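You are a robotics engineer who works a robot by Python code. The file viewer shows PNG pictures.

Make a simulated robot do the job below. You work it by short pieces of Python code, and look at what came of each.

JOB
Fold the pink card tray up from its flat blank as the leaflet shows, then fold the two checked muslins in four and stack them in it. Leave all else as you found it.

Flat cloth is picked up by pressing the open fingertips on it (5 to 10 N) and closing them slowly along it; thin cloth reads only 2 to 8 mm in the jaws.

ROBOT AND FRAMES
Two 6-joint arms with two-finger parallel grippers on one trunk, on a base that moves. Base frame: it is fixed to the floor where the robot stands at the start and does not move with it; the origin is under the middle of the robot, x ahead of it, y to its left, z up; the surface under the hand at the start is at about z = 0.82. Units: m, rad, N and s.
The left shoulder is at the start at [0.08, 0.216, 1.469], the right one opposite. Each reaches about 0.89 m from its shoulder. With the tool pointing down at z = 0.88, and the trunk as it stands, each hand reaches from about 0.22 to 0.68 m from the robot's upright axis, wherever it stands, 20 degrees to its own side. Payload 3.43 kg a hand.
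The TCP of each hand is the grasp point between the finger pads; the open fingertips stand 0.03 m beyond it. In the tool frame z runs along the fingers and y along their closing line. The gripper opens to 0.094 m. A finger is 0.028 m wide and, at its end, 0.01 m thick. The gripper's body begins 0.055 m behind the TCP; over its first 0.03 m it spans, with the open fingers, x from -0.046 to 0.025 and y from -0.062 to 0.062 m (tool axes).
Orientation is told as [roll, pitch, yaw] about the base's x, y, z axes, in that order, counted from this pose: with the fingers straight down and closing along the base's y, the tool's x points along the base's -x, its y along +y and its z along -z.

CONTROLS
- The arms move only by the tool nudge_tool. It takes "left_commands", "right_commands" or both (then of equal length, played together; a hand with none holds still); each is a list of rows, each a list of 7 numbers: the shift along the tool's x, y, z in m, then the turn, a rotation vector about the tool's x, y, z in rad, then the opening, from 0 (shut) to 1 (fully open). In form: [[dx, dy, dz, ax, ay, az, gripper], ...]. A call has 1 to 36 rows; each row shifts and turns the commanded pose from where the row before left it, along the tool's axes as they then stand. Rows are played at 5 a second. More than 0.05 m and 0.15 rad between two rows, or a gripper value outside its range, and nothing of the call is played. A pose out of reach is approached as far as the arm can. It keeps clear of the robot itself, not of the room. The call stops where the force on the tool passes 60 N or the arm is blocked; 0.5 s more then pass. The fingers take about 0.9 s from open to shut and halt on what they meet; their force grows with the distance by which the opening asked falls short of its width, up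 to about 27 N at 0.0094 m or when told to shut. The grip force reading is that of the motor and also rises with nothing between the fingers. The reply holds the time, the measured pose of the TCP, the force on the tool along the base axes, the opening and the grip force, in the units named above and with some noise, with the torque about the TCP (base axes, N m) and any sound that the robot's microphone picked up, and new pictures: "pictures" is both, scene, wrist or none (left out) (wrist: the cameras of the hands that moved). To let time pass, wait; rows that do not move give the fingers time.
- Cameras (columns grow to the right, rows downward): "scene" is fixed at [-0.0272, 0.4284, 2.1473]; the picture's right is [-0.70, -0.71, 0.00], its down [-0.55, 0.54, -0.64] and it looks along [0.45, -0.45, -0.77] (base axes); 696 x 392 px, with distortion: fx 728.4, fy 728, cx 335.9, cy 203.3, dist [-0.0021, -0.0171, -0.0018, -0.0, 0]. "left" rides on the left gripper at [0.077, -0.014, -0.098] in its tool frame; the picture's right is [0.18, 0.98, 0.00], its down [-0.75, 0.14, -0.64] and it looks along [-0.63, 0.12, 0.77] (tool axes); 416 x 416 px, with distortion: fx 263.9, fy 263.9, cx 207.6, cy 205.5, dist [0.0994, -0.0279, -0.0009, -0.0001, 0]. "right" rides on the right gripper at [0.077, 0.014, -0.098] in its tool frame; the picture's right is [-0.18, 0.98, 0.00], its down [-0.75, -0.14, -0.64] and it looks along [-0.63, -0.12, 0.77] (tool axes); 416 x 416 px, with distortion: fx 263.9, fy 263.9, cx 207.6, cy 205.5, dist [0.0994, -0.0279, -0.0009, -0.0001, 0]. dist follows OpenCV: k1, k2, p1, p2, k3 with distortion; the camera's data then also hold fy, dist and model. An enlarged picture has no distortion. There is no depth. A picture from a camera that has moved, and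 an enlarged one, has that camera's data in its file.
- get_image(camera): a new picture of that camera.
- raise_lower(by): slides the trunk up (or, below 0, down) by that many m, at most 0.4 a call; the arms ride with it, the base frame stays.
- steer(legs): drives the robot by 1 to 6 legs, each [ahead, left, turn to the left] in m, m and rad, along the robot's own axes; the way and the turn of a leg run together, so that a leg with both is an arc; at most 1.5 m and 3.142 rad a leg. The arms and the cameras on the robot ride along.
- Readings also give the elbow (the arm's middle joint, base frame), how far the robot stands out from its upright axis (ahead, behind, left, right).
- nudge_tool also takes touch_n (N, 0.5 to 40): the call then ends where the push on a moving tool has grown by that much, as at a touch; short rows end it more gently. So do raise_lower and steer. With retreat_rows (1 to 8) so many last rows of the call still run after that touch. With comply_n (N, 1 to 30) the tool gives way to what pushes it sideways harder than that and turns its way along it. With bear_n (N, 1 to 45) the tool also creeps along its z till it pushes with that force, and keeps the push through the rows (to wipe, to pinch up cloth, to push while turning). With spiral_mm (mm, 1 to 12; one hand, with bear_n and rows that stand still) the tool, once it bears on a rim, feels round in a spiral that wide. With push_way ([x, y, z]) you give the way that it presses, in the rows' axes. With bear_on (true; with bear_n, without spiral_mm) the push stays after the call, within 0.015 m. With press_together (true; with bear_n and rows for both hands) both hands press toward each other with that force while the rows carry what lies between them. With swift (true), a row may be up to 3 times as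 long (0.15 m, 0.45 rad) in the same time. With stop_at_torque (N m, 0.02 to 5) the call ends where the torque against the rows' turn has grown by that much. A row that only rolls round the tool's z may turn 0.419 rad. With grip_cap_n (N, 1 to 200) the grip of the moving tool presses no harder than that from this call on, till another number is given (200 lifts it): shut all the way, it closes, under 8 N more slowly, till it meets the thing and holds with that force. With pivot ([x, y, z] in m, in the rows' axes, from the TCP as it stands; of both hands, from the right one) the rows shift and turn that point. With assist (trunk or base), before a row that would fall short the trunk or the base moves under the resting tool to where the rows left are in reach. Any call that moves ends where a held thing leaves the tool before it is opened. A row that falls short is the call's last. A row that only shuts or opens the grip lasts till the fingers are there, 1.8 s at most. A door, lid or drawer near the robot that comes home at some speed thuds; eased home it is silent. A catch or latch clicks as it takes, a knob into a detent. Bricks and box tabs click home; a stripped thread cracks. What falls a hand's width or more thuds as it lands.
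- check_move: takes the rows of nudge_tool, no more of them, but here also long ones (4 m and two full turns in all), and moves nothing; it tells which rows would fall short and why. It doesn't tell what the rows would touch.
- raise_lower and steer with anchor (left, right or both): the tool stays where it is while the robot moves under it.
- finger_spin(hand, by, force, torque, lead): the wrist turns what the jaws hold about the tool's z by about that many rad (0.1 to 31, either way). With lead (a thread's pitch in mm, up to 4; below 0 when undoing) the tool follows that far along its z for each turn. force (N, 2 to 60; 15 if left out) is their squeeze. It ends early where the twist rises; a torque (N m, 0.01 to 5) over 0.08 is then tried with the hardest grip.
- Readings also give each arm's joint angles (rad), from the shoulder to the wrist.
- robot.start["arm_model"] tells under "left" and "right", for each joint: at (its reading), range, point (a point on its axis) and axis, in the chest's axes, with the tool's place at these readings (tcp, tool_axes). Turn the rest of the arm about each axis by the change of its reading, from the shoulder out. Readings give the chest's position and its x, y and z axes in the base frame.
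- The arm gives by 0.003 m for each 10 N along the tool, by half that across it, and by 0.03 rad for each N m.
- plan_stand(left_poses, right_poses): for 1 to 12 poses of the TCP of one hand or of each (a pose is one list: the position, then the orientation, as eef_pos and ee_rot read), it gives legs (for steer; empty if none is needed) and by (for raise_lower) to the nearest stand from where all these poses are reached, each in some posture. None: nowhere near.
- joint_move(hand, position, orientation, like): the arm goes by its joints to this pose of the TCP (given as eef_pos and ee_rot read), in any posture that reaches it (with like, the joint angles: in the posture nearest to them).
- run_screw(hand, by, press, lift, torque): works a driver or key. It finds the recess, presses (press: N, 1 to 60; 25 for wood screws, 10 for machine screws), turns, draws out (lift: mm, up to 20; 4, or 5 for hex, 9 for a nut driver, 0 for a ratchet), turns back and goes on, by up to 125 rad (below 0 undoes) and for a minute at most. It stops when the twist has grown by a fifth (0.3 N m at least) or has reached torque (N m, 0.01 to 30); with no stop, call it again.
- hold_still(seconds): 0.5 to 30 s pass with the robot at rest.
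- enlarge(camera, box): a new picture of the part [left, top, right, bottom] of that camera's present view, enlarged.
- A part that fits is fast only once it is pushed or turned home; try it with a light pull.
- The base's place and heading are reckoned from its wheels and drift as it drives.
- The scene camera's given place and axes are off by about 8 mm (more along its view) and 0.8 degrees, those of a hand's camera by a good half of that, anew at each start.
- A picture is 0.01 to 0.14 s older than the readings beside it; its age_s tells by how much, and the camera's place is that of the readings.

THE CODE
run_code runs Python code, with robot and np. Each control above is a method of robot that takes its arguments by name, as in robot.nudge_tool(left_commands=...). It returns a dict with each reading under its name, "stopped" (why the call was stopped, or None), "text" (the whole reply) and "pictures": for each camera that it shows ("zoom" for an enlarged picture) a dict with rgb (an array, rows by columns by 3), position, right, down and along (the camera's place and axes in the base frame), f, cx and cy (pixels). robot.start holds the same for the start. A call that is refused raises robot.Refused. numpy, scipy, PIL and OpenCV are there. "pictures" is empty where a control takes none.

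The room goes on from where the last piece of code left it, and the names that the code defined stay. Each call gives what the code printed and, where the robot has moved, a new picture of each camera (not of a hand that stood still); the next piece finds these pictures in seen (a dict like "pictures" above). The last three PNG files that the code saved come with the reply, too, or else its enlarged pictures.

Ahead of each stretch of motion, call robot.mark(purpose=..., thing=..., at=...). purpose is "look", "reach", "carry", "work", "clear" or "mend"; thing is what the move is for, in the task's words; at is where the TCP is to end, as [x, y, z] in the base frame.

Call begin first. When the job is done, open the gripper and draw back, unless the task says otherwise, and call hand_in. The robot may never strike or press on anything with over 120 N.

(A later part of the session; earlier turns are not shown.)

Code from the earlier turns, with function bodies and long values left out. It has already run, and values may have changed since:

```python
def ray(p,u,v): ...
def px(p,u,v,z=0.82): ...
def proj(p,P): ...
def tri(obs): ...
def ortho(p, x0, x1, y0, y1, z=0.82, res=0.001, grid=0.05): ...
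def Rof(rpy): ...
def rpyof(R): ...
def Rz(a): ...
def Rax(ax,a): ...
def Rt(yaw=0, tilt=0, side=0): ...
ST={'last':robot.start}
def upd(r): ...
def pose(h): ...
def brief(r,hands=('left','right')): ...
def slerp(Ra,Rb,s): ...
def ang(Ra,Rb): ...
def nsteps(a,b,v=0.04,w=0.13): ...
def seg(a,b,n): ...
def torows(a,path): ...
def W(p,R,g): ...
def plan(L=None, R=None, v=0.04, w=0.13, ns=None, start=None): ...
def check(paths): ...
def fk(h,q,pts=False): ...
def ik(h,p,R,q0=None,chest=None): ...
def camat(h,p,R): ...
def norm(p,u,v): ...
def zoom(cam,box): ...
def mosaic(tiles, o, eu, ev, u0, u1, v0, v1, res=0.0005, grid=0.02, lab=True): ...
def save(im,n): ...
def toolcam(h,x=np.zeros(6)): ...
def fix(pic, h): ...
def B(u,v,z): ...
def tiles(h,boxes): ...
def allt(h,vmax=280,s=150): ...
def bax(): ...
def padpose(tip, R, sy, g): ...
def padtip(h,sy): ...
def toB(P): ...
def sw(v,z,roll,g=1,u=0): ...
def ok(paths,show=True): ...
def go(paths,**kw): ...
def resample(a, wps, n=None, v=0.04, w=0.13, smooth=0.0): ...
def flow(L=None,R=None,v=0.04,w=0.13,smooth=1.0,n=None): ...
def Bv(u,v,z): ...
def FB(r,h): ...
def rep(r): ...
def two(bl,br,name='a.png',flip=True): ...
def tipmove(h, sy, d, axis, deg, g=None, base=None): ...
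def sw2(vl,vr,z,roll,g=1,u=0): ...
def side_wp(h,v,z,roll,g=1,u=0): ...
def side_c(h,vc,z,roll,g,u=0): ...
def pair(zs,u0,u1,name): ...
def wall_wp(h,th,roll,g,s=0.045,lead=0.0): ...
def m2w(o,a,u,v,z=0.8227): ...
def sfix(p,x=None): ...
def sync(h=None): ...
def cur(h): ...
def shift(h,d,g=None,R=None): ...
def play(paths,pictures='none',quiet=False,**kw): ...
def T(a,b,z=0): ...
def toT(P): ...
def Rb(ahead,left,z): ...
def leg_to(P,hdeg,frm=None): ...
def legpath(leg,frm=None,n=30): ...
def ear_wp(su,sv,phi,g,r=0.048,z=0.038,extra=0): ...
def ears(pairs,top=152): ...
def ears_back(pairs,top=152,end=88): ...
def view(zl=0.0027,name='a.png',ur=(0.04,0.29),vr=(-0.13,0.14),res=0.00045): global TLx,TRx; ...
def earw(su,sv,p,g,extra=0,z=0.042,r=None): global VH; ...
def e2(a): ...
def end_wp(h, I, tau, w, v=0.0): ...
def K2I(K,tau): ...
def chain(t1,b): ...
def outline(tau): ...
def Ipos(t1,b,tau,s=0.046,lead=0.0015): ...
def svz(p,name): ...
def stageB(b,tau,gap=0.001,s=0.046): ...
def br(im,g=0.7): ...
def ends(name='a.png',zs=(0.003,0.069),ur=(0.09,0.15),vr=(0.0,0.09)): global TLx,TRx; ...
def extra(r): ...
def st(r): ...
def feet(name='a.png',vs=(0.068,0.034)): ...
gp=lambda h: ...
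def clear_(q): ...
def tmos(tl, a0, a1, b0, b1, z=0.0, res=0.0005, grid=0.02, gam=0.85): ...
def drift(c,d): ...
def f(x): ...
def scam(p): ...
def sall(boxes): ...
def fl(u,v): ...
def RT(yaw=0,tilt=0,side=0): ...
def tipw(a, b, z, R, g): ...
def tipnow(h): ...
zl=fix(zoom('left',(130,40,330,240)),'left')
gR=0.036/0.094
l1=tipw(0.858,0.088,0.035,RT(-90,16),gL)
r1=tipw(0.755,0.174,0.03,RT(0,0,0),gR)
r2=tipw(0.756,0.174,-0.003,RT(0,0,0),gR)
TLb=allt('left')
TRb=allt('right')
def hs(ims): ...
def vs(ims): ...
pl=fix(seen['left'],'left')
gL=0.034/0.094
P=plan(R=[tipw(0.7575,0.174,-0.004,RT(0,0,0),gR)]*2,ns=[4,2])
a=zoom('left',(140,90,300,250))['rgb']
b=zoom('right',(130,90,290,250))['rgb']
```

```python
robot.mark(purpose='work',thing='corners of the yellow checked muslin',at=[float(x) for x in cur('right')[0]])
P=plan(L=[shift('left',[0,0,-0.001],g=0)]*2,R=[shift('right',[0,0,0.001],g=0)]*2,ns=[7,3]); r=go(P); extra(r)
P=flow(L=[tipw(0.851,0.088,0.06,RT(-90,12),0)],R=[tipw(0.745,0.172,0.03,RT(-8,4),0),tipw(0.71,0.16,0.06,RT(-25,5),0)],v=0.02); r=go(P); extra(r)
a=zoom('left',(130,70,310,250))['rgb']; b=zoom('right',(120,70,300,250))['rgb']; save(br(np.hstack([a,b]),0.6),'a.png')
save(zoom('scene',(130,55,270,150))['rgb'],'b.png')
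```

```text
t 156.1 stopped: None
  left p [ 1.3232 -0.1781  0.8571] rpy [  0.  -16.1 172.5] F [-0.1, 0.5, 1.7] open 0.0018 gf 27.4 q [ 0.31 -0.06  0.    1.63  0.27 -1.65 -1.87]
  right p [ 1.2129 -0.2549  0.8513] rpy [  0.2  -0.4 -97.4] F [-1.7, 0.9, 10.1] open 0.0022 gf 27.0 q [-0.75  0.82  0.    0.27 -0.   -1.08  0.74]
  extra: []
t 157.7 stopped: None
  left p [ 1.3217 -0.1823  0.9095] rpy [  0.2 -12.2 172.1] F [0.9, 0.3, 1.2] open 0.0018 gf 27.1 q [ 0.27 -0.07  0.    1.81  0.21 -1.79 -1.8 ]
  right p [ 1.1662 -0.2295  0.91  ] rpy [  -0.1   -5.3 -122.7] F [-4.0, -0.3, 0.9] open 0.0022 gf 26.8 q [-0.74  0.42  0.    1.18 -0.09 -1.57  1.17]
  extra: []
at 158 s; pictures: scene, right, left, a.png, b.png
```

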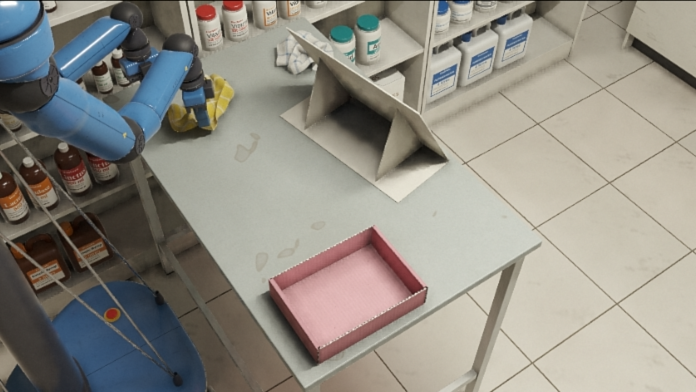

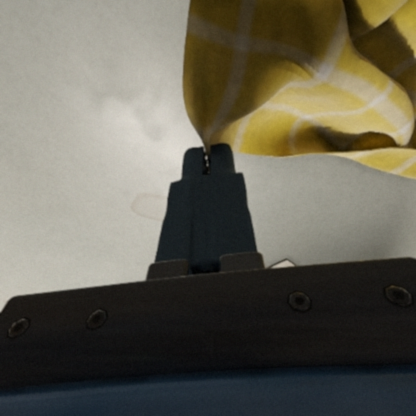

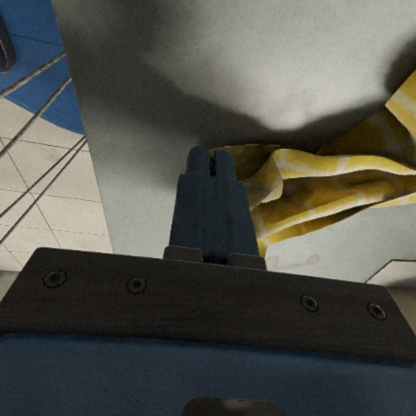

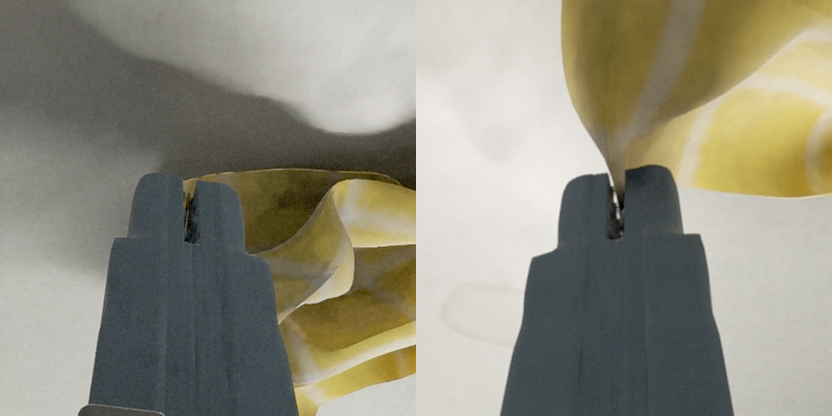

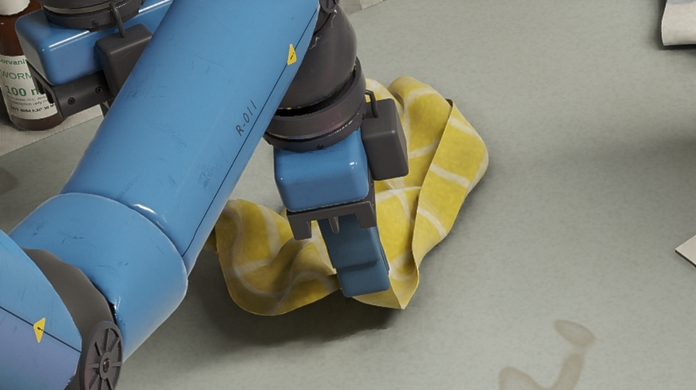

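```python
def feas(h,w,dz=0,q0=None):
    r=ST['last']; cp=np.array(r['chest position'])+[0,0,dz]; cR=np.array(r['chest axes']).T
    q0=np.array(r[h+'_joint angles']) if q0 is None else q0
    q,e=ik(h,w[0],w[1],q0,(cp,cR)); return q,e
print(ST['last']['chest position'])
for dz in (0,0.045):
  for lean in (0,20,35,50):
    s=''
    for z in (0.0,0.14,0.22,0.30,0.34):
        ok_=[]
        for b in (0.05,0.1,0.15,0.2,0.25,0.3,0.35):
            g=True
            for h,a in (('left',0.71),('right',0.49)):
                q0=np.array([0,0.3,0,1.6,0,-1.6,-1.5 if h=='left' else 1.5]); q,e=feas(h,tipw(a,b,z,RT(-90,0,lean),0),dz,q0); g&=(e<1e-3 and q[3]>0.25)
            ok_.append('#' if g else '.')
        s+=' z%.2f:'%z+''.join(ok_)
    print(dz,lean,s)
```

```text
[1.1183, 0.2485, 1.4567]
0 0  z0.00:######. z0.14:.###### z0.22:.....## z0.30:....... z0.34:.......
0 20  z0.00:####### z0.14:####### z0.22:####### z0.30:.....## z0.34:......#
0 35  z0.00:####### z0.14:####### z0.22:####### z0.30:..##### z0.34:...####
0 50  z0.00:####### z0.14:####### z0.22:####### z0.30:..##### z0.34:..#####
0.045 0  z0.00:#####.. z0.14:####### z0.22:....### z0.30:......# z0.34:.......
0.045 20  z0.00:######. z0.14:####### z0.22:####### z0.30:...#### z0.34:.....##
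0.045 35  z0.00:####### z0.14:####### z0.22:####### z0.30:.###### z0.34:.######
0.045 50  z0.00:.###### z0.14:####### z0.22:####### z0.30:####### z0.34:..#####
at 158 s; pictures: none, as the robot has not moved
```

```python
l=tipw(0.695,0.20,0.305,RT(-90,0,35),0); r_=tipw(0.505,0.20,0.305,RT(-90,0,35),0)
robot.mark(purpose='carry',thing='yellow checked muslin',at=[float(x) for x in l[0]])
P=flow(L=[tipw(0.81,0.15,0.19,RT(-90,5,24),0),l],R=[tipw(0.63,0.185,0.19,RT(-62,3,22),0),r_],v=0.03,smooth=2)
r=go(P); extra(r)
r=upd(robot.hold_still(seconds=0.6))
zs=scam(zoom('scene',(130,0,360,200))); save(zs['rgb'],'b.png')
```

```text
t 161.2 stopped: None
  left p [ 1.1478 -0.2517  1.1502] rpy [ 35.2   0.  172. ] F [0.8, -1.2, 1.8] open 0.0018 gf 26.9 q [-0.38  0.12  0.    2.31 -0.22 -1.84 -1.32]
  right p [ 0.9584 -0.2277  1.15  ] rpy [ 34.9   0.  172.4] F [-0.7, 0.6, 0.8] open 0.0022 gf 27.3 q [-0.39  0.13  0.    2.3  -0.23 -1.85  1.83]
  extra: []
at 163 s; pictures: scene, right, left, b.png
```

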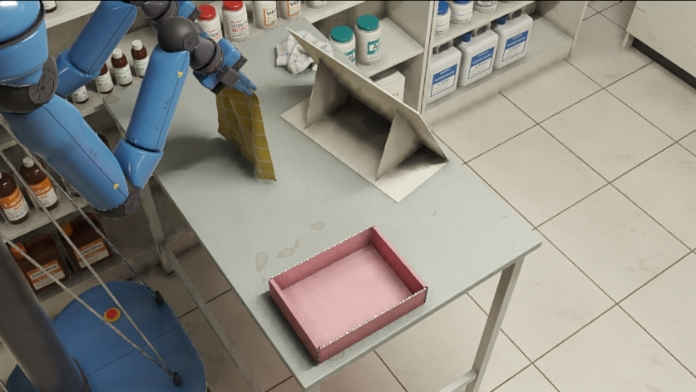

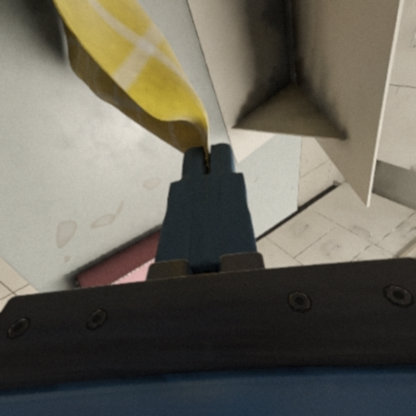

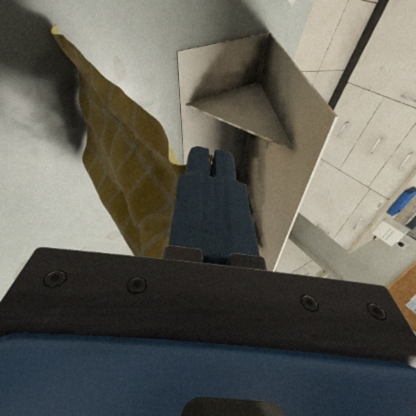

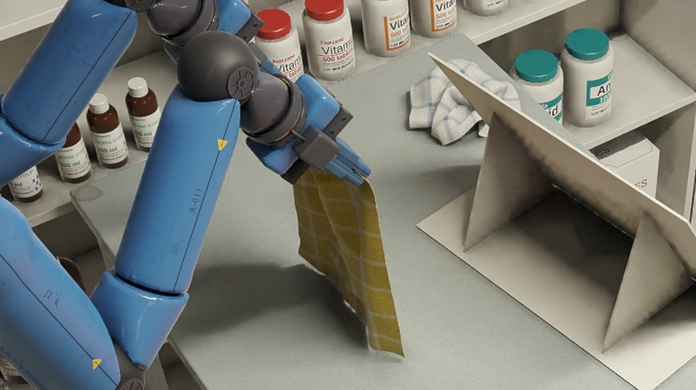

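```python
def vmos(tl,b,a0,a1,z0,z1,res=0.0006,grid=0.02,gam=0.7):
    ea=T(1,0)-T(0,0)
    im=br(mosaic(tl,T(0,b,0),-ea,[0,0,1],-a1,-a0,z0,z1,res=res,grid=grid),gam); return im
zs=scam(zoom('scene',(190,75,310,195))); save(br(zs['rgb'],0.7),'a.png')
TLb=allt('left')
save(vmos([zs],0.213,0.42,0.82,-0.03,0.33),'b.png')
zl=fix(zoom('left',(30,10,230,270)),'left'); save(br(zl['rgb'],0.6),'c.png')
print(tipnow('left'),tipnow('right'))
```

```text
[0.6953 0.1982 0.3052] [0.5044 0.1999 0.305 ]
at 164 s; pictures: a.png, b.png, c.png
```

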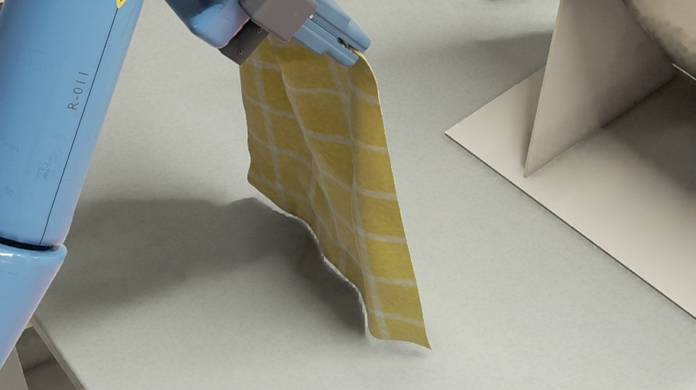

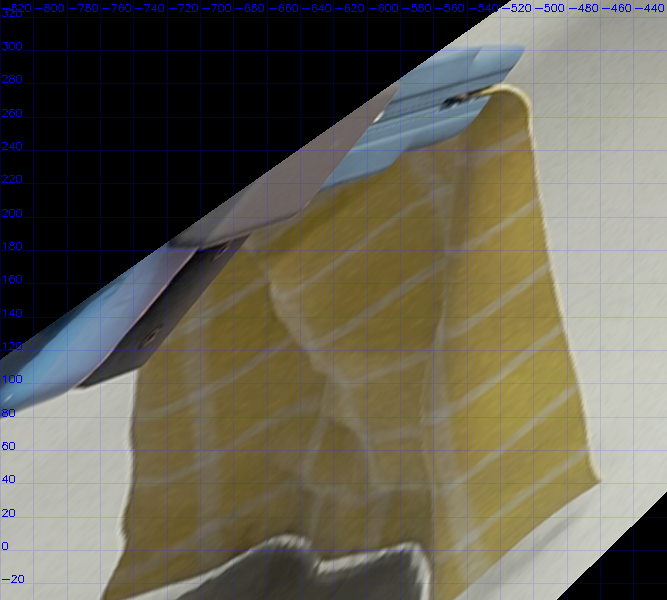

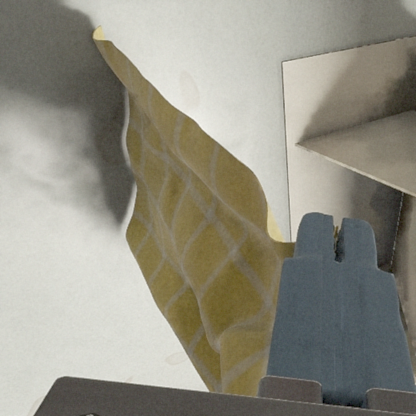

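```python
for n,s_,l_ in [('BL',(248,181),(95,33)),('BR',(431,348),(130,235))]:
    X,e=tri([(zs,*s_),(zl,*l_)]); print(n,toT(X),np.round(e,4))
TRb=allt('right')
save(br(zoom('right',(40,0,240,200))['rgb'],0.7),'a.png')
save(vmos(TLb,0.205,0.45,0.76,-0.03,0.33),'b.png')
```

```text
BL [0.7002 0.192  0.0277] [0.0019 0.0019]
BR [ 0.5054  0.2229 -0.0172] [0.0133 0.0133]
at 164 s; pictures: a.png, b.png
```

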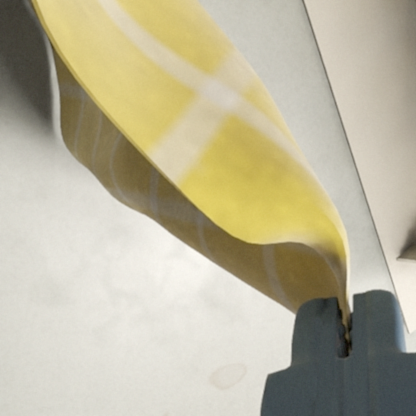

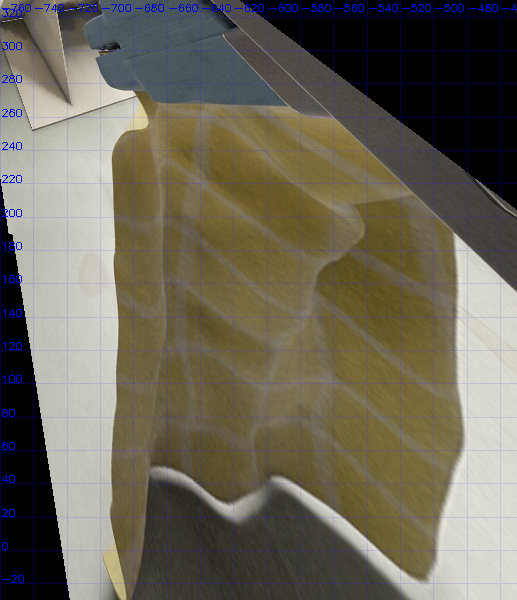

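```python
def hold2(ac,sep,b,z,lean,g=0): return tipw(ac+sep/2,b,z,RT(-90,0,lean),g),tipw(ac-sep/2,b,z,RT(-90,0,lean),g)
l,r_=hold2(0.60,0.235,0.20,0.305,35)
robot.mark(purpose='work',thing='yellow checked muslin',at=[float(x) for x in l[0]])
r=go(plan(L=[l,l],R=[r_,r_],ns=[4,3])); extra(r)
zs=scam(zoom('scene',(190,65,310,195))); save(br(zs['rgb'],0.7),'a.png')
zl=fix(zoom('left',(20,0,290,270)),'left'); zr=fix(zoom('right',(0,0,250,250)),'right'); save(br(np.hstack([zl['rgb'],zr['rgb']]),0.6),'c.png')
```

```text
t 165.2 stopped: None
  left p [ 1.1675 -0.2545  1.1501] rpy [ 35.2  -0.4 171.6] F [-9.4, -1.4, 0.6] open 0.0016 gf 27.5 q [-0.32  0.1   0.    2.33 -0.18 -1.84 -1.36]
  right p [ 0.9401 -0.2246  1.1503] rpy [ 34.9   0.6 173. ] F [8.7, 0.1, 0.9] open 0.0022 gf 26.5 q [-0.33  0.11  0.    2.32 -0.18 -1.84  1.79]
  extra: []
at 166 s; pictures: scene, right, left, a.png, c.png
```

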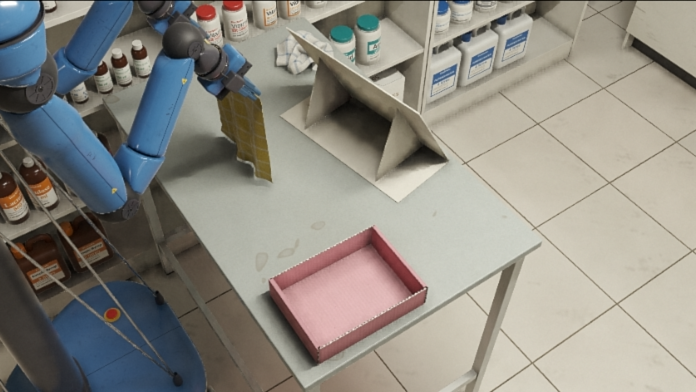

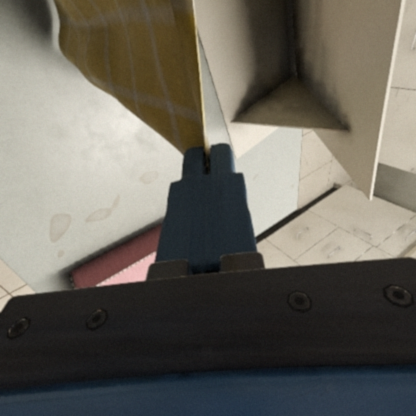

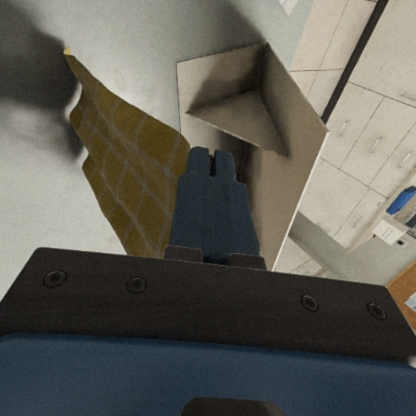

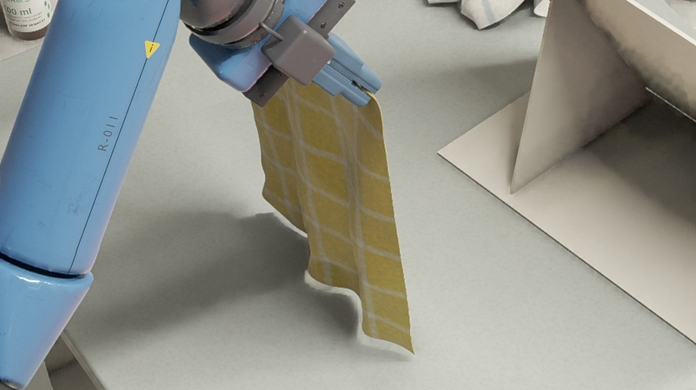

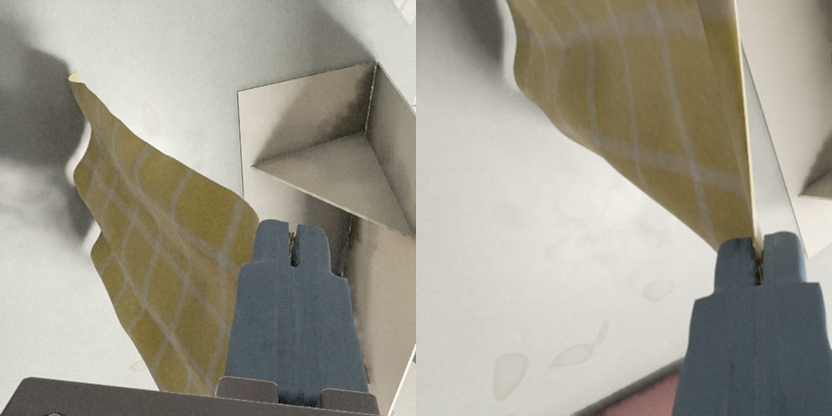

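```python
AC,SEP=0.575,0.223
def path2(pts,v=0.022,smooth=1.5,**k):
    ws=[hold2(p[4] if len(p)>4 else AC,p[5] if len(p)>5 else SEP,p[0],p[1],p[2],p[3] if len(p)>3 else 0) for p in pts]
    return flow(L=[w[0] for w in ws],R=[w[1] for w in ws],v=v,smooth=smooth,**k)
robot.mark(purpose='work',thing='yellow checked muslin',at=[float(x) for x in hold2(AC,SEP,0.005,0.022,45)[0][0]])
P=path2([(0.225,0.305,35),(0.325,0.295,35)],v=0.02); P={h:P[h]+[P[h][-1]] for h in P}
w2=[hold2(AC,SEP,*p) for p in [(0.305,0.255,35),(0.22,0.175,38),(0.13,0.085,42),(0.075,0.04,45),(0.005,0.022,45)]]
for i,h in enumerate(('left','right')): P[h]+=resample(P[h][-1],[w[i] for w in w2],None,0.022,0.13,1.5)
r=go(P); extra(r)
def stiles(): return sall([(x,y,x+130,y+74) for x in (140,255) for y in (95,160,215)])
TSb=stiles(); TLb=allt('left'); TRb=allt('right')
save(tmos(TSb,0.38,0.78,-0.04,0.36,z=0.002,res=0.0005),'a.png')
save(hs([tmos(TLb,0.38,0.78,-0.04,0.36,z=0.002,res=0.0007),tmos(TRb,0.38,0.78,-0.04,0.36,z=0.002,res=0.0007)]),'b.png')
```

```text
t 172.7 stopped: None
  left p [ 1.1663 -0.0542  0.8642] rpy [ 44.9  -0.2 171.9] F [-2.5, -1.8, 1.7] open 0.0016 gf 27.1 q [-1.07 -0.54  0.    1.85 -0.8  -1.03 -0.18]
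  right p [ 0.9442 -0.0255  0.8636] rpy [ 45.2   0.2 172.5] F [1.8, 0.8, 0.9] open 0.0022 gf 26.9 q [-0.85 -0.63  0.    1.88 -0.79 -0.84  2.84]
  extra: []
at 173 s; pictures: scene, right, left, a.png, b.png
```

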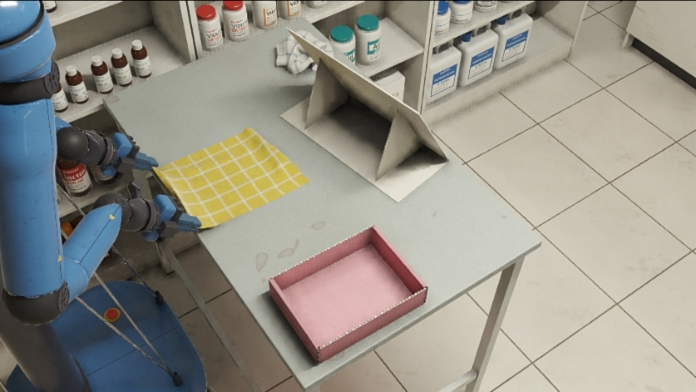

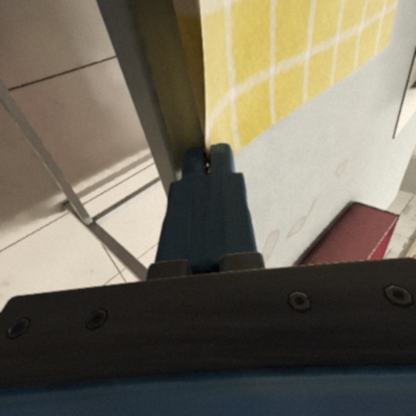

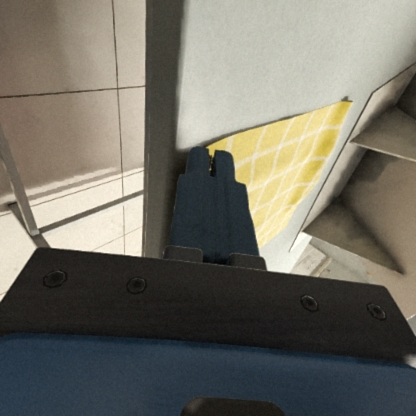

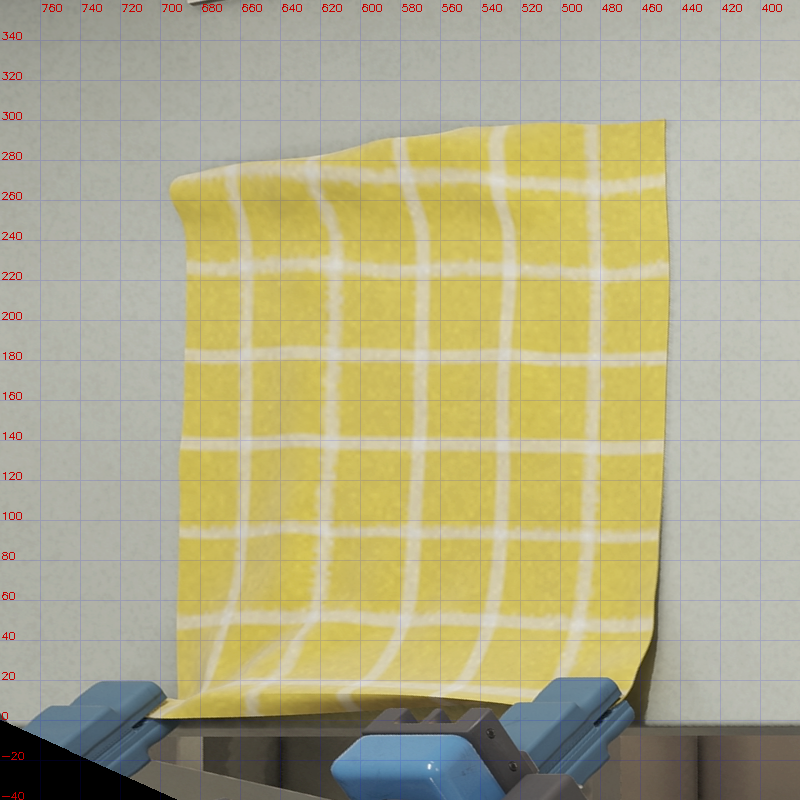

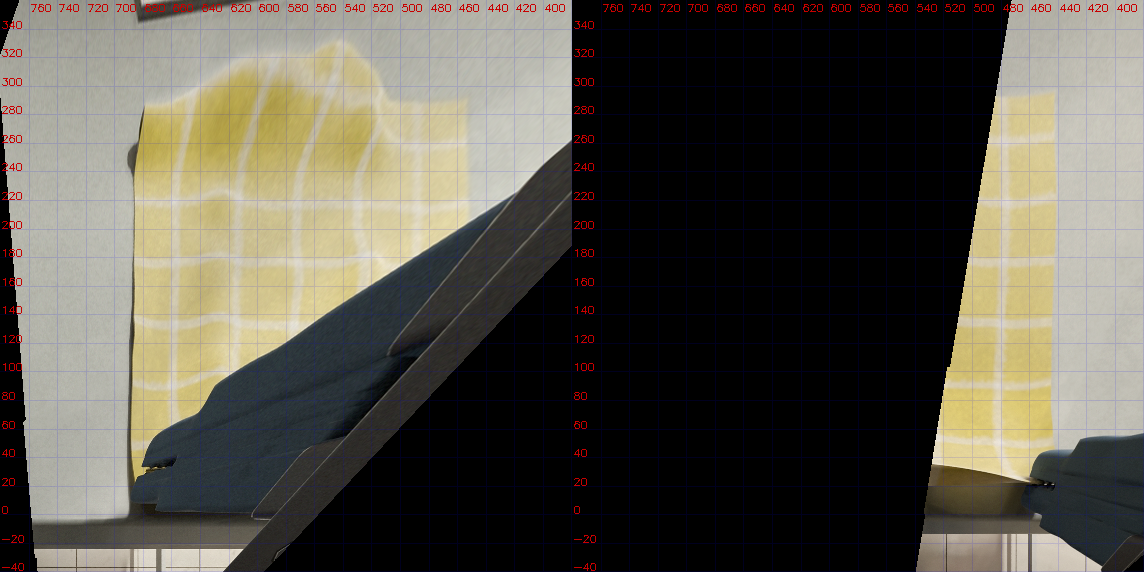

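```python
P=path2([(-0.048,0.020,22)],v=0.012,w=0.1)
robot.mark(purpose='work',thing='yellow checked muslin',at=[float(x) for x in P['left'][-1][0]])
r=go(P); extra(r)
TSb=stiles(); TLb=allt('left')
save(tmos(TSb,0.38,0.78,-0.08,0.32,z=0.002,res=0.0005),'a.png')
save(tmos(TLb,0.38,0.78,-0.08,0.32,z=0.002,res=0.0007),'b.png')
```

```text
t 174.2 stopped: None
  left p [ 1.1729 -0.0107  0.8685] rpy [ 22.2  -0.3 171.8] F [-1.8, -3.1, 1.9] open 0.0016 gf 26.8 q [-0.93 -0.55  0.    2.01 -0.32 -1.24 -0.57]
  right p [0.9509 0.0176 0.8684] rpy [ 22.3   0.  172.5] F [0.6, 1.3, 0.5] open 0.0022 gf 26.8 q [-0.71 -0.63  0.    2.05 -0.28 -1.13  2.36]
  extra: []
at 174 s; pictures: scene, right, left, a.png, b.png
```

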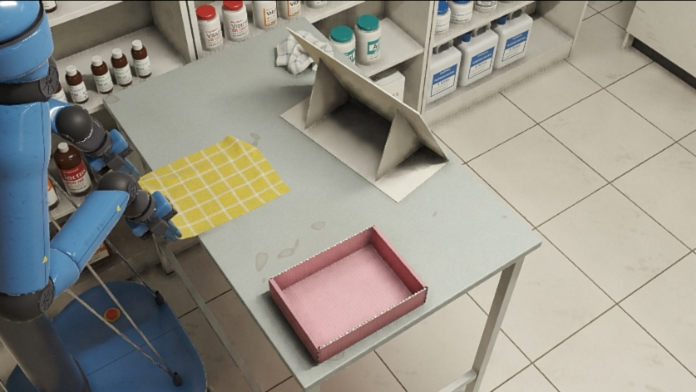

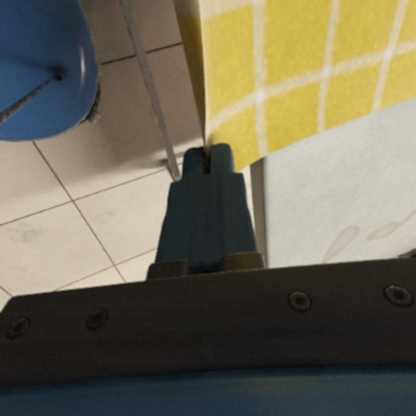

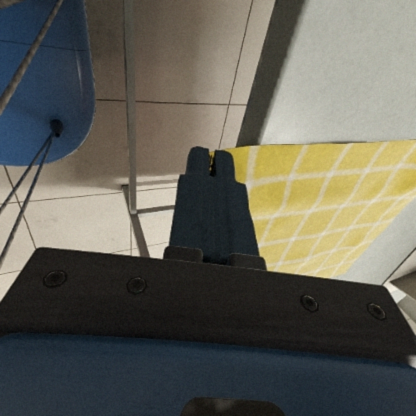

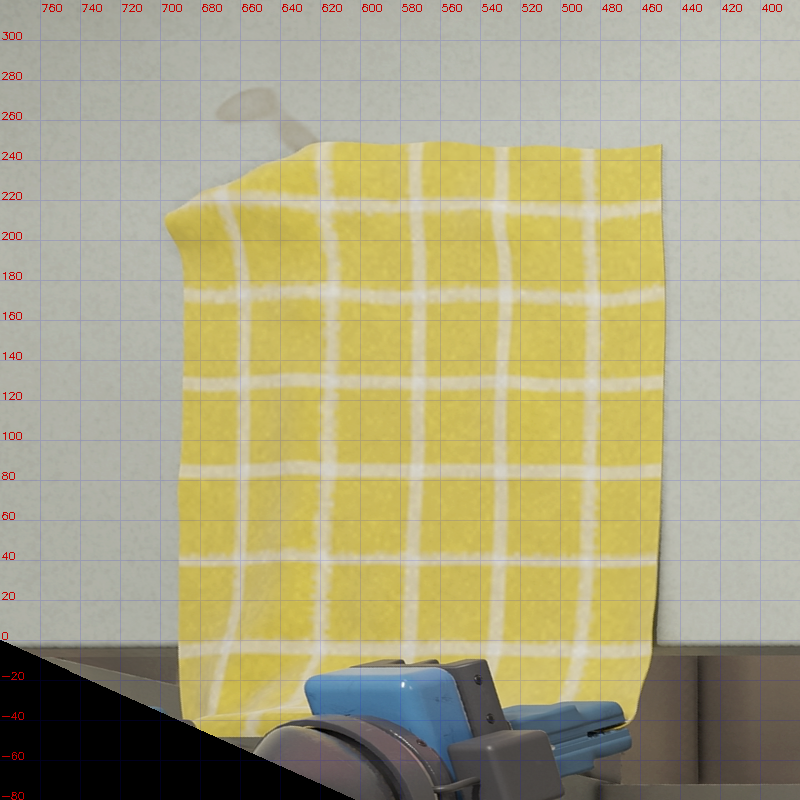

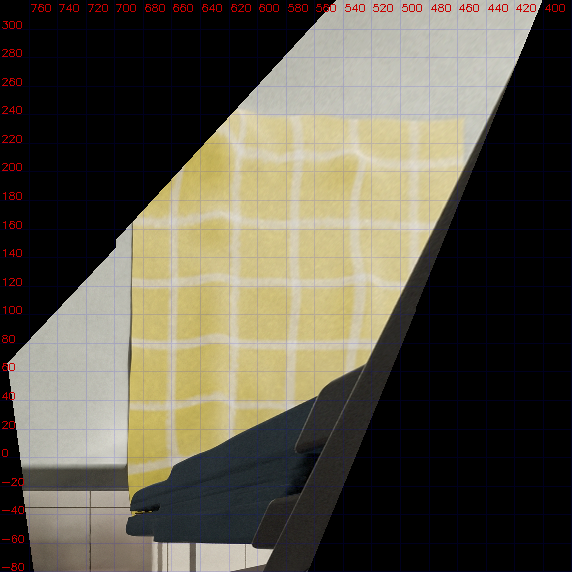

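```python
P=path2([(0.03,0.10,26),(0.20,0.27,35),(0.27,0.315,35),(0.335,0.312,33)],v=0.035,smooth=1.5)
P={h:P[h]+[P[h][-1]]*2 for h in P}
robot.mark(purpose='mend',thing='yellow checked muslin',at=[float(x) for x in P['left'][-1][0]])
r=go(P,pictures='none'); extra(r)
zs=scam(zoom('scene',(215,60,345,190))); save(br(zs['rgb'],0.7),'a.png')
zl=fix(zoom('left',(20,0,290,270)),'left'); save(br(zl['rgb'],0.6),'c.png')
```

```text
t 178.1 stopped: None
  left p [ 1.1207 -0.3849  1.1589] rpy [ 33.3  -0.2 171.8] F [-0.7, -3.3, 2.1] open 0.0016 gf 26.7 q [-0.28  0.45  0.    1.85 -0.15 -1.73 -1.36]
  right p [ 0.9    -0.3563  1.1589] rpy [ 33.2   0.1 172.4] F [-0.2, 1.6, 0.3] open 0.0022 gf 26.8 q [-0.18  0.43  0.    1.88 -0.1  -1.74  1.7 ]
  extra: []
at 180 s; pictures: scene, right, left, a.png, c.png
```

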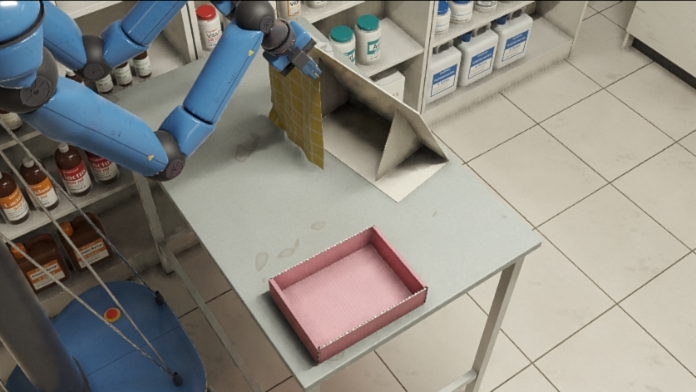

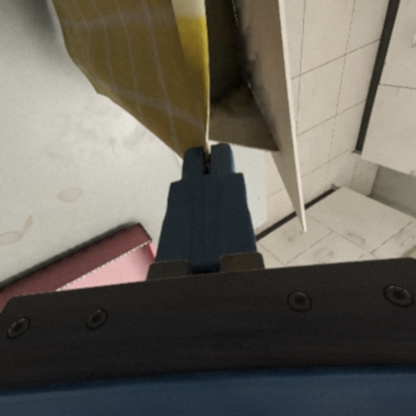

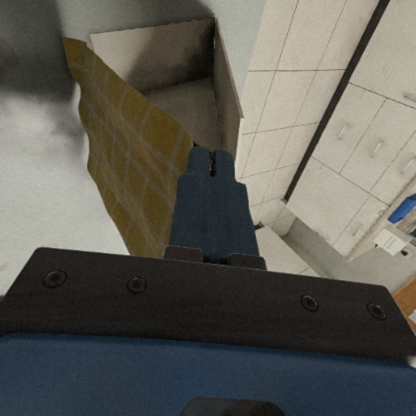

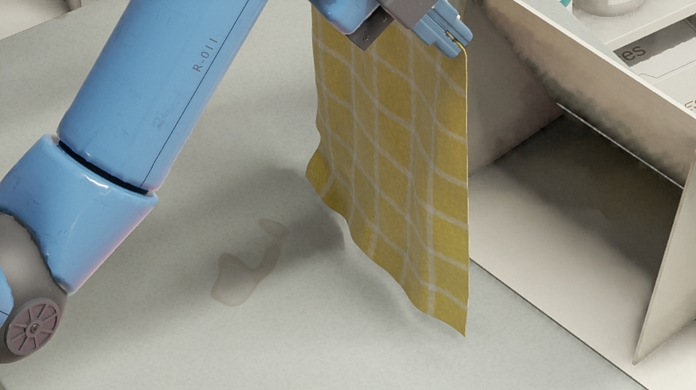

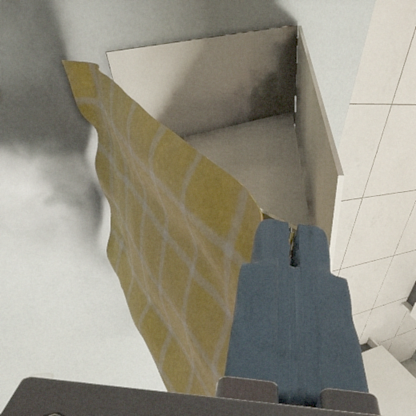

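```python
X,e=tri([(zs,306,177),(zl,63,62)]); print(toT(X),e)
X,e=tri([(zs,320,140),(zl,98,66)]); print(toT(X),e)
o,d=ray(zs,465,337); 
for z in (0,0.01,0.02,0.03): print(z,toT(px(zs,465,337,0.8204+z)))
save(hs([br(zoom('left',(45,25,115,95))['rgb'],0.6),br(zoom('right',(40,0,140,100))['rgb'],0.6)]),'a.png')
save(br(zoom('scene',(255,100,305,140))['rgb'],0.6),'b.png')
```

```text
[0.6781 0.3188 0.0199] [np.float64(0.004803892497955991), np.float64(0.0048038924979558785)]
[0.6833 0.3373 0.0494] [np.float64(0.004049614877550081), np.float64(0.004049614877549852)]
0 [0.4613 0.3354 0.    ]
0.01 [0.4536 0.3306 0.01  ]
0.02 [0.4459 0.3258 0.02  ]
0.03 [0.4383 0.321  0.03  ]
at 180 s; pictures: a.png, b.png
```

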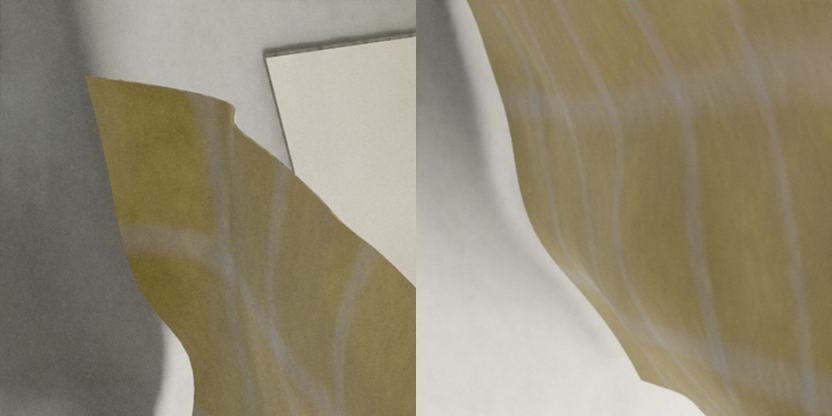

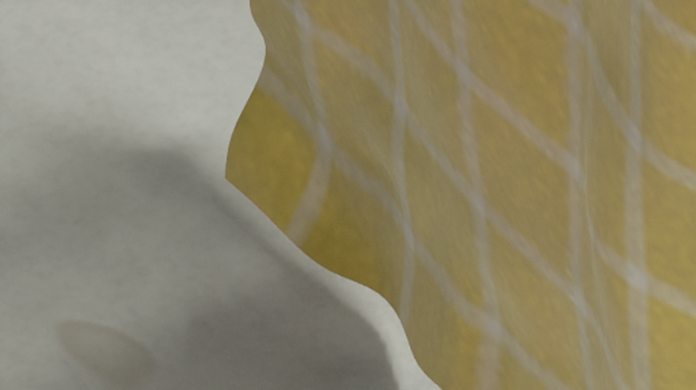

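```python
P=path2([(0.24,0.290,35),(0.15,0.245,35),(0.07,0.18,32),(0.01,0.11,26)],v=0.04,smooth=1.0)
robot.mark(purpose='mend',thing='yellow checked muslin',at=[float(x) for x in P['left'][-1][0]])
r=go(P); extra(r)
TSb=stiles(); TLb=allt('left'); TRb=allt('right')
save(tmos(TSb,0.38,0.78,-0.04,0.34,z=0.002,res=0.0005),'a.png')
save(hs([tmos(TLb,0.38,0.78,-0.04,0.34,z=0.002,res=0.0007),tmos(TRb,0.38,0.78,-0.04,0.34,z=0.002,res=0.0007)]),'b.png')
```

```text
t 182.9 stopped: None
  left p [ 1.1657 -0.0657  0.9581] rpy [ 26.5  -0.3 171.9] F [-2.6, -1.0, 1.7] open 0.0016 gf 26.7 q [-0.75 -0.48  0.    2.24 -0.3  -1.41 -0.83]
  right p [ 0.9425 -0.0366  0.9583] rpy [ 26.5   0.1 172.4] F [2.8, 0.4, 0.6] open 0.0022 gf 27.2 q [-0.53 -0.56  0.    2.28 -0.23 -1.32  2.11]
  extra: []
at 183 s; pictures: scene, right, left, a.png, b.png
```

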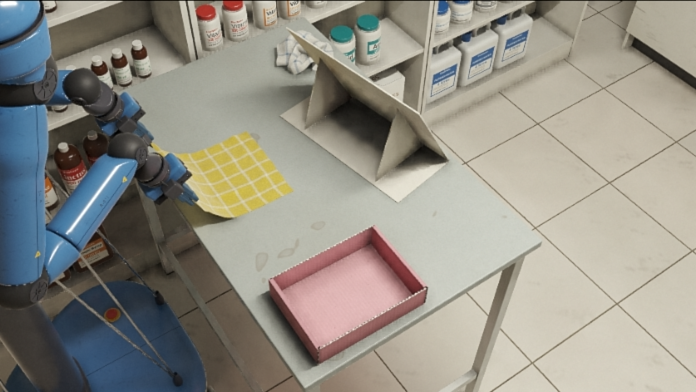

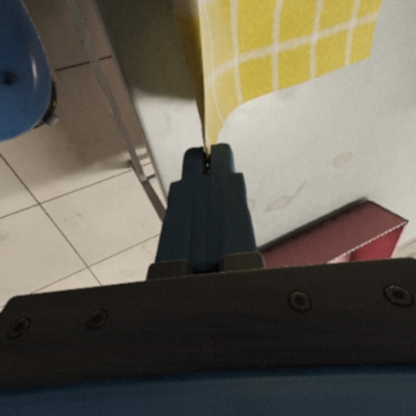

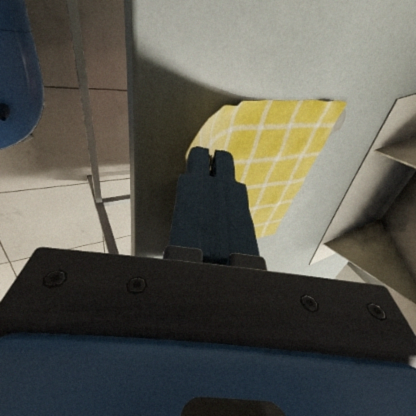

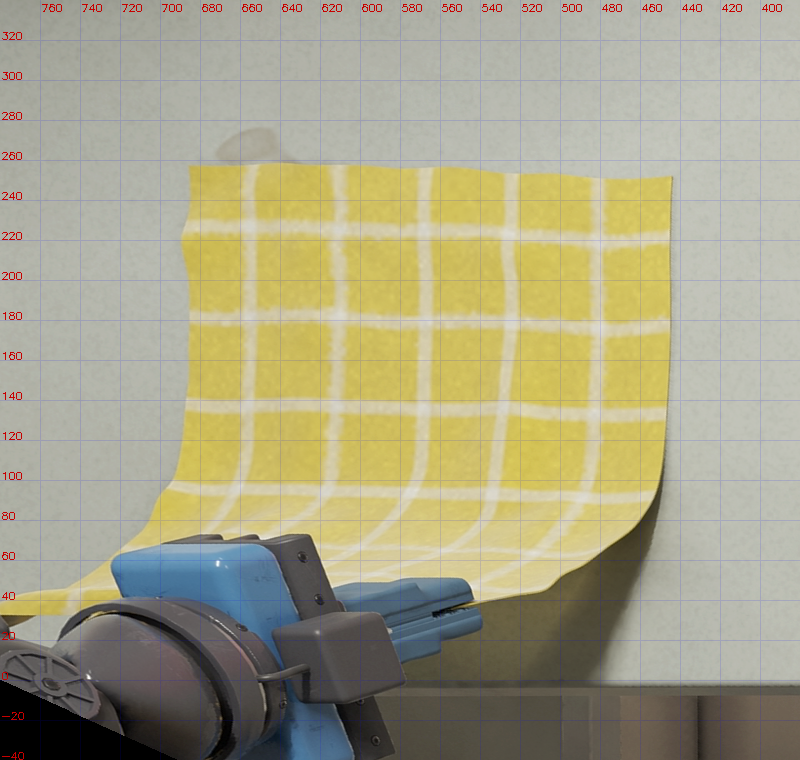

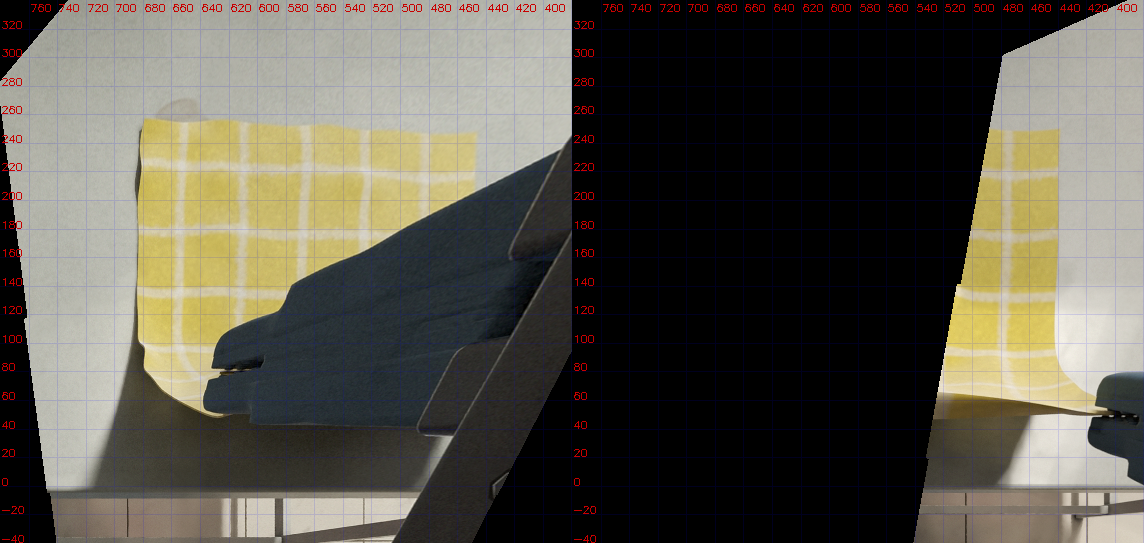

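```python
def skew(ws,db,dR=0):
    return (W(ws[0][0]+(T(0,db)-T(0,0)),ws[0][1],ws[0][2]),W(ws[1][0]-(T(0,db)-T(0,0)),ws[1][1],ws[1][2]))
pts=[(0.07,0.125,18,0.574),(0.14,0.112,6,0.572),(0.195,0.072,-6,0.571),(0.228,0.032,-14,0.570),(0.234,0.014,-15,0.570)]
ws=[skew(hold2(p[3],0.222,p[0],p[1],p[2]),0.002*i/4) for i,p in enumerate(pts)]
P=flow(L=[w[0] for w in ws],R=[w[1] for w in ws],v=0.018,smooth=1.5)
robot.mark(purpose='work',thing='yellow checked muslin',at=[float(x) for x in P['left'][-1][0]])
r=go(P); extra(r)
TSb=stiles(); TLb=allt('left'); TRb=allt('right')
save(tmos(TSb,0.38,0.78,0.02,0.34,z=0.004,res=0.0005),'a.png')
save(hs([tmos(TLb,0.58,0.78,0.04,0.32,z=0.004,res=0.0005),tmos(TRb,0.38,0.58,0.04,0.32,z=0.004,res=0.0005)]),'b.png')
```

```text
t 187.1 stopped: None
  left p [ 1.1247 -0.3105  0.8652] rpy [-14.7  -0.2 172.1] F [-0.3, -0.2, 0.0] open 0.0016 gf 27.0 q [-0.25  0.65  0.    0.63  0.07 -1.52 -1.34]
  right p [ 0.9057 -0.2786  0.8648] rpy [-14.7  -0.1 172.5] F [-1.0, -0.6, -1.8] open 0.0022 gf 26.8 q [-0.15  0.58  0.    0.75  0.04 -1.59  1.71]
  extra: []
at 187 s; pictures: scene, right, left, a.png, b.png
```

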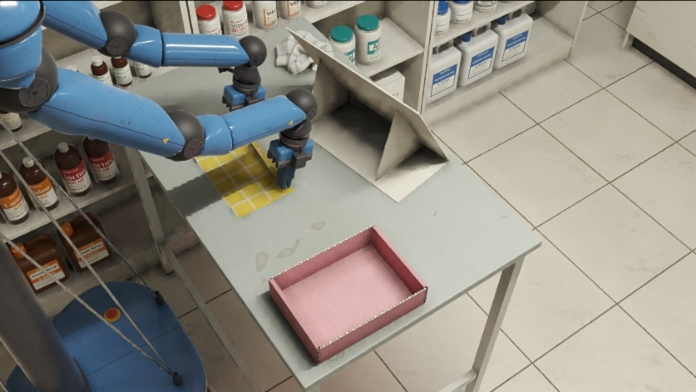

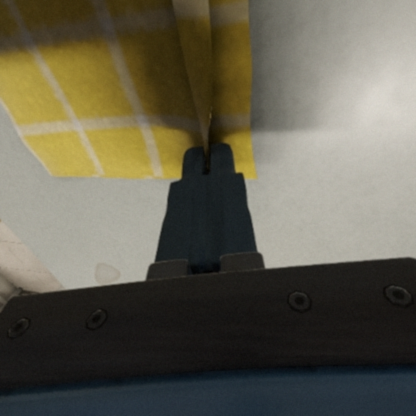

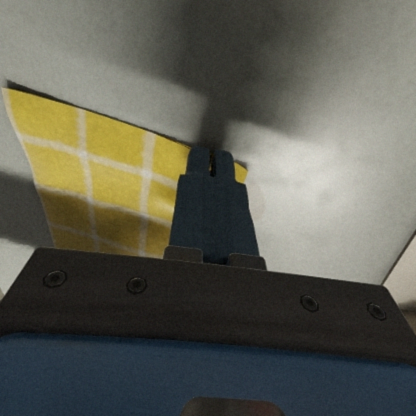

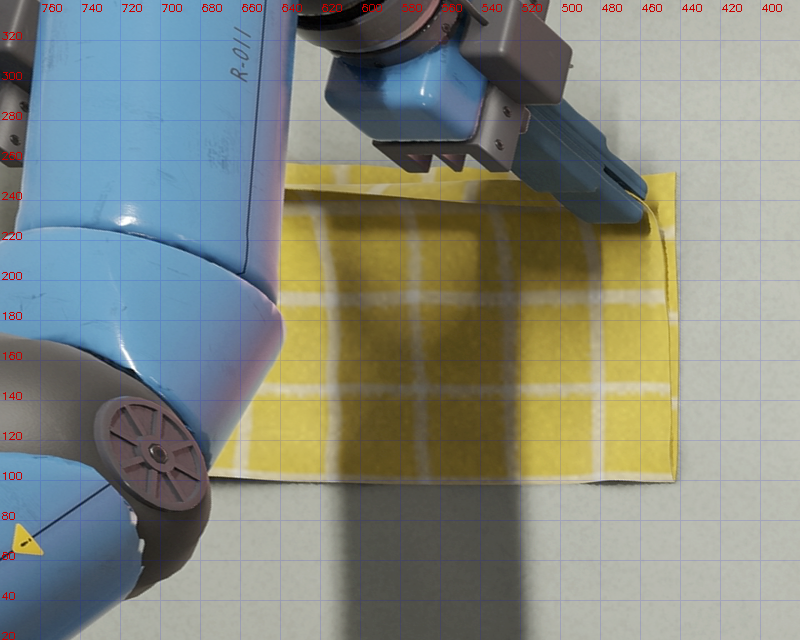

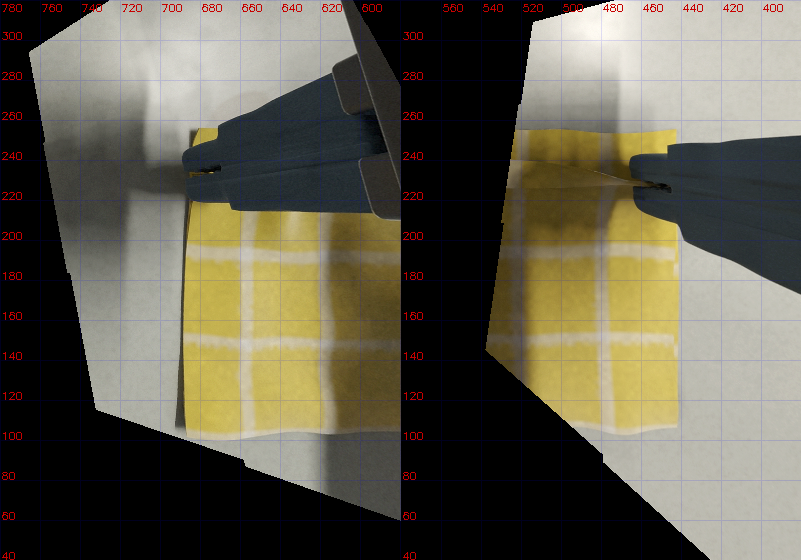

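```python
ws=[skew(hold2(0.569,0.221,0.221,0.012,-15),0.001)]
P=flow(L=[w[0] for w in ws],R=[w[1] for w in ws],v=0.005)
r=go(P,quiet=True)
robot.mark(purpose='clear',thing='yellow checked muslin',at=[float(x) for x in hold2(0.569,0.25,0.25,0.09,0)[0][0]])
ws=[hold2(0.569,0.221,0.224,0.013,-15,0.2),hold2(0.569,0.221,0.232,0.018,-15,0.4),hold2(0.569,0.225,0.240,0.035,-13,0.42),hold2(0.569,0.235,0.243,0.06,-8,0.42),hold2(0.569,0.25,0.24,0.085,-2,0.42)]
r=go({'left':[w[0] for w in ws],'right':[w[1] for w in ws]}); extra(r)
TSb=stiles(); TLb=allt('left'); TRb=allt('right')
save(tmos(TSb,0.38,0.78,0.02,0.34,z=0.004,res=0.0005),'a.png')
save(hs([tmos(TLb,0.52,0.74,0.04,0.32,z=0.004,res=0.0005),tmos(TRb,0.40,0.58,0.04,0.32,z=0.004,res=0.0005)]),'b.png')
```

```text
t 190.4 stopped: None
  left p [ 1.1382 -0.3092  0.9369] rpy [ -1.8  -0.2 172. ] F [1.2, 1.0, 0.2] open 0.0398 gf 0.1 q [-0.25  0.39  0.    1.32  0.01 -1.74 -1.33]
  right p [ 0.8914 -0.2766  0.9368] rpy [ -1.9  -0.1 172.5] F [-2.9, 0.8, -0.5] open 0.0391 gf 0.0 q [-0.13  0.36  0.    1.36  0.   -1.75  1.7 ]
  extra: []
at 190 s; pictures: scene, right, left, a.png, b.png
```

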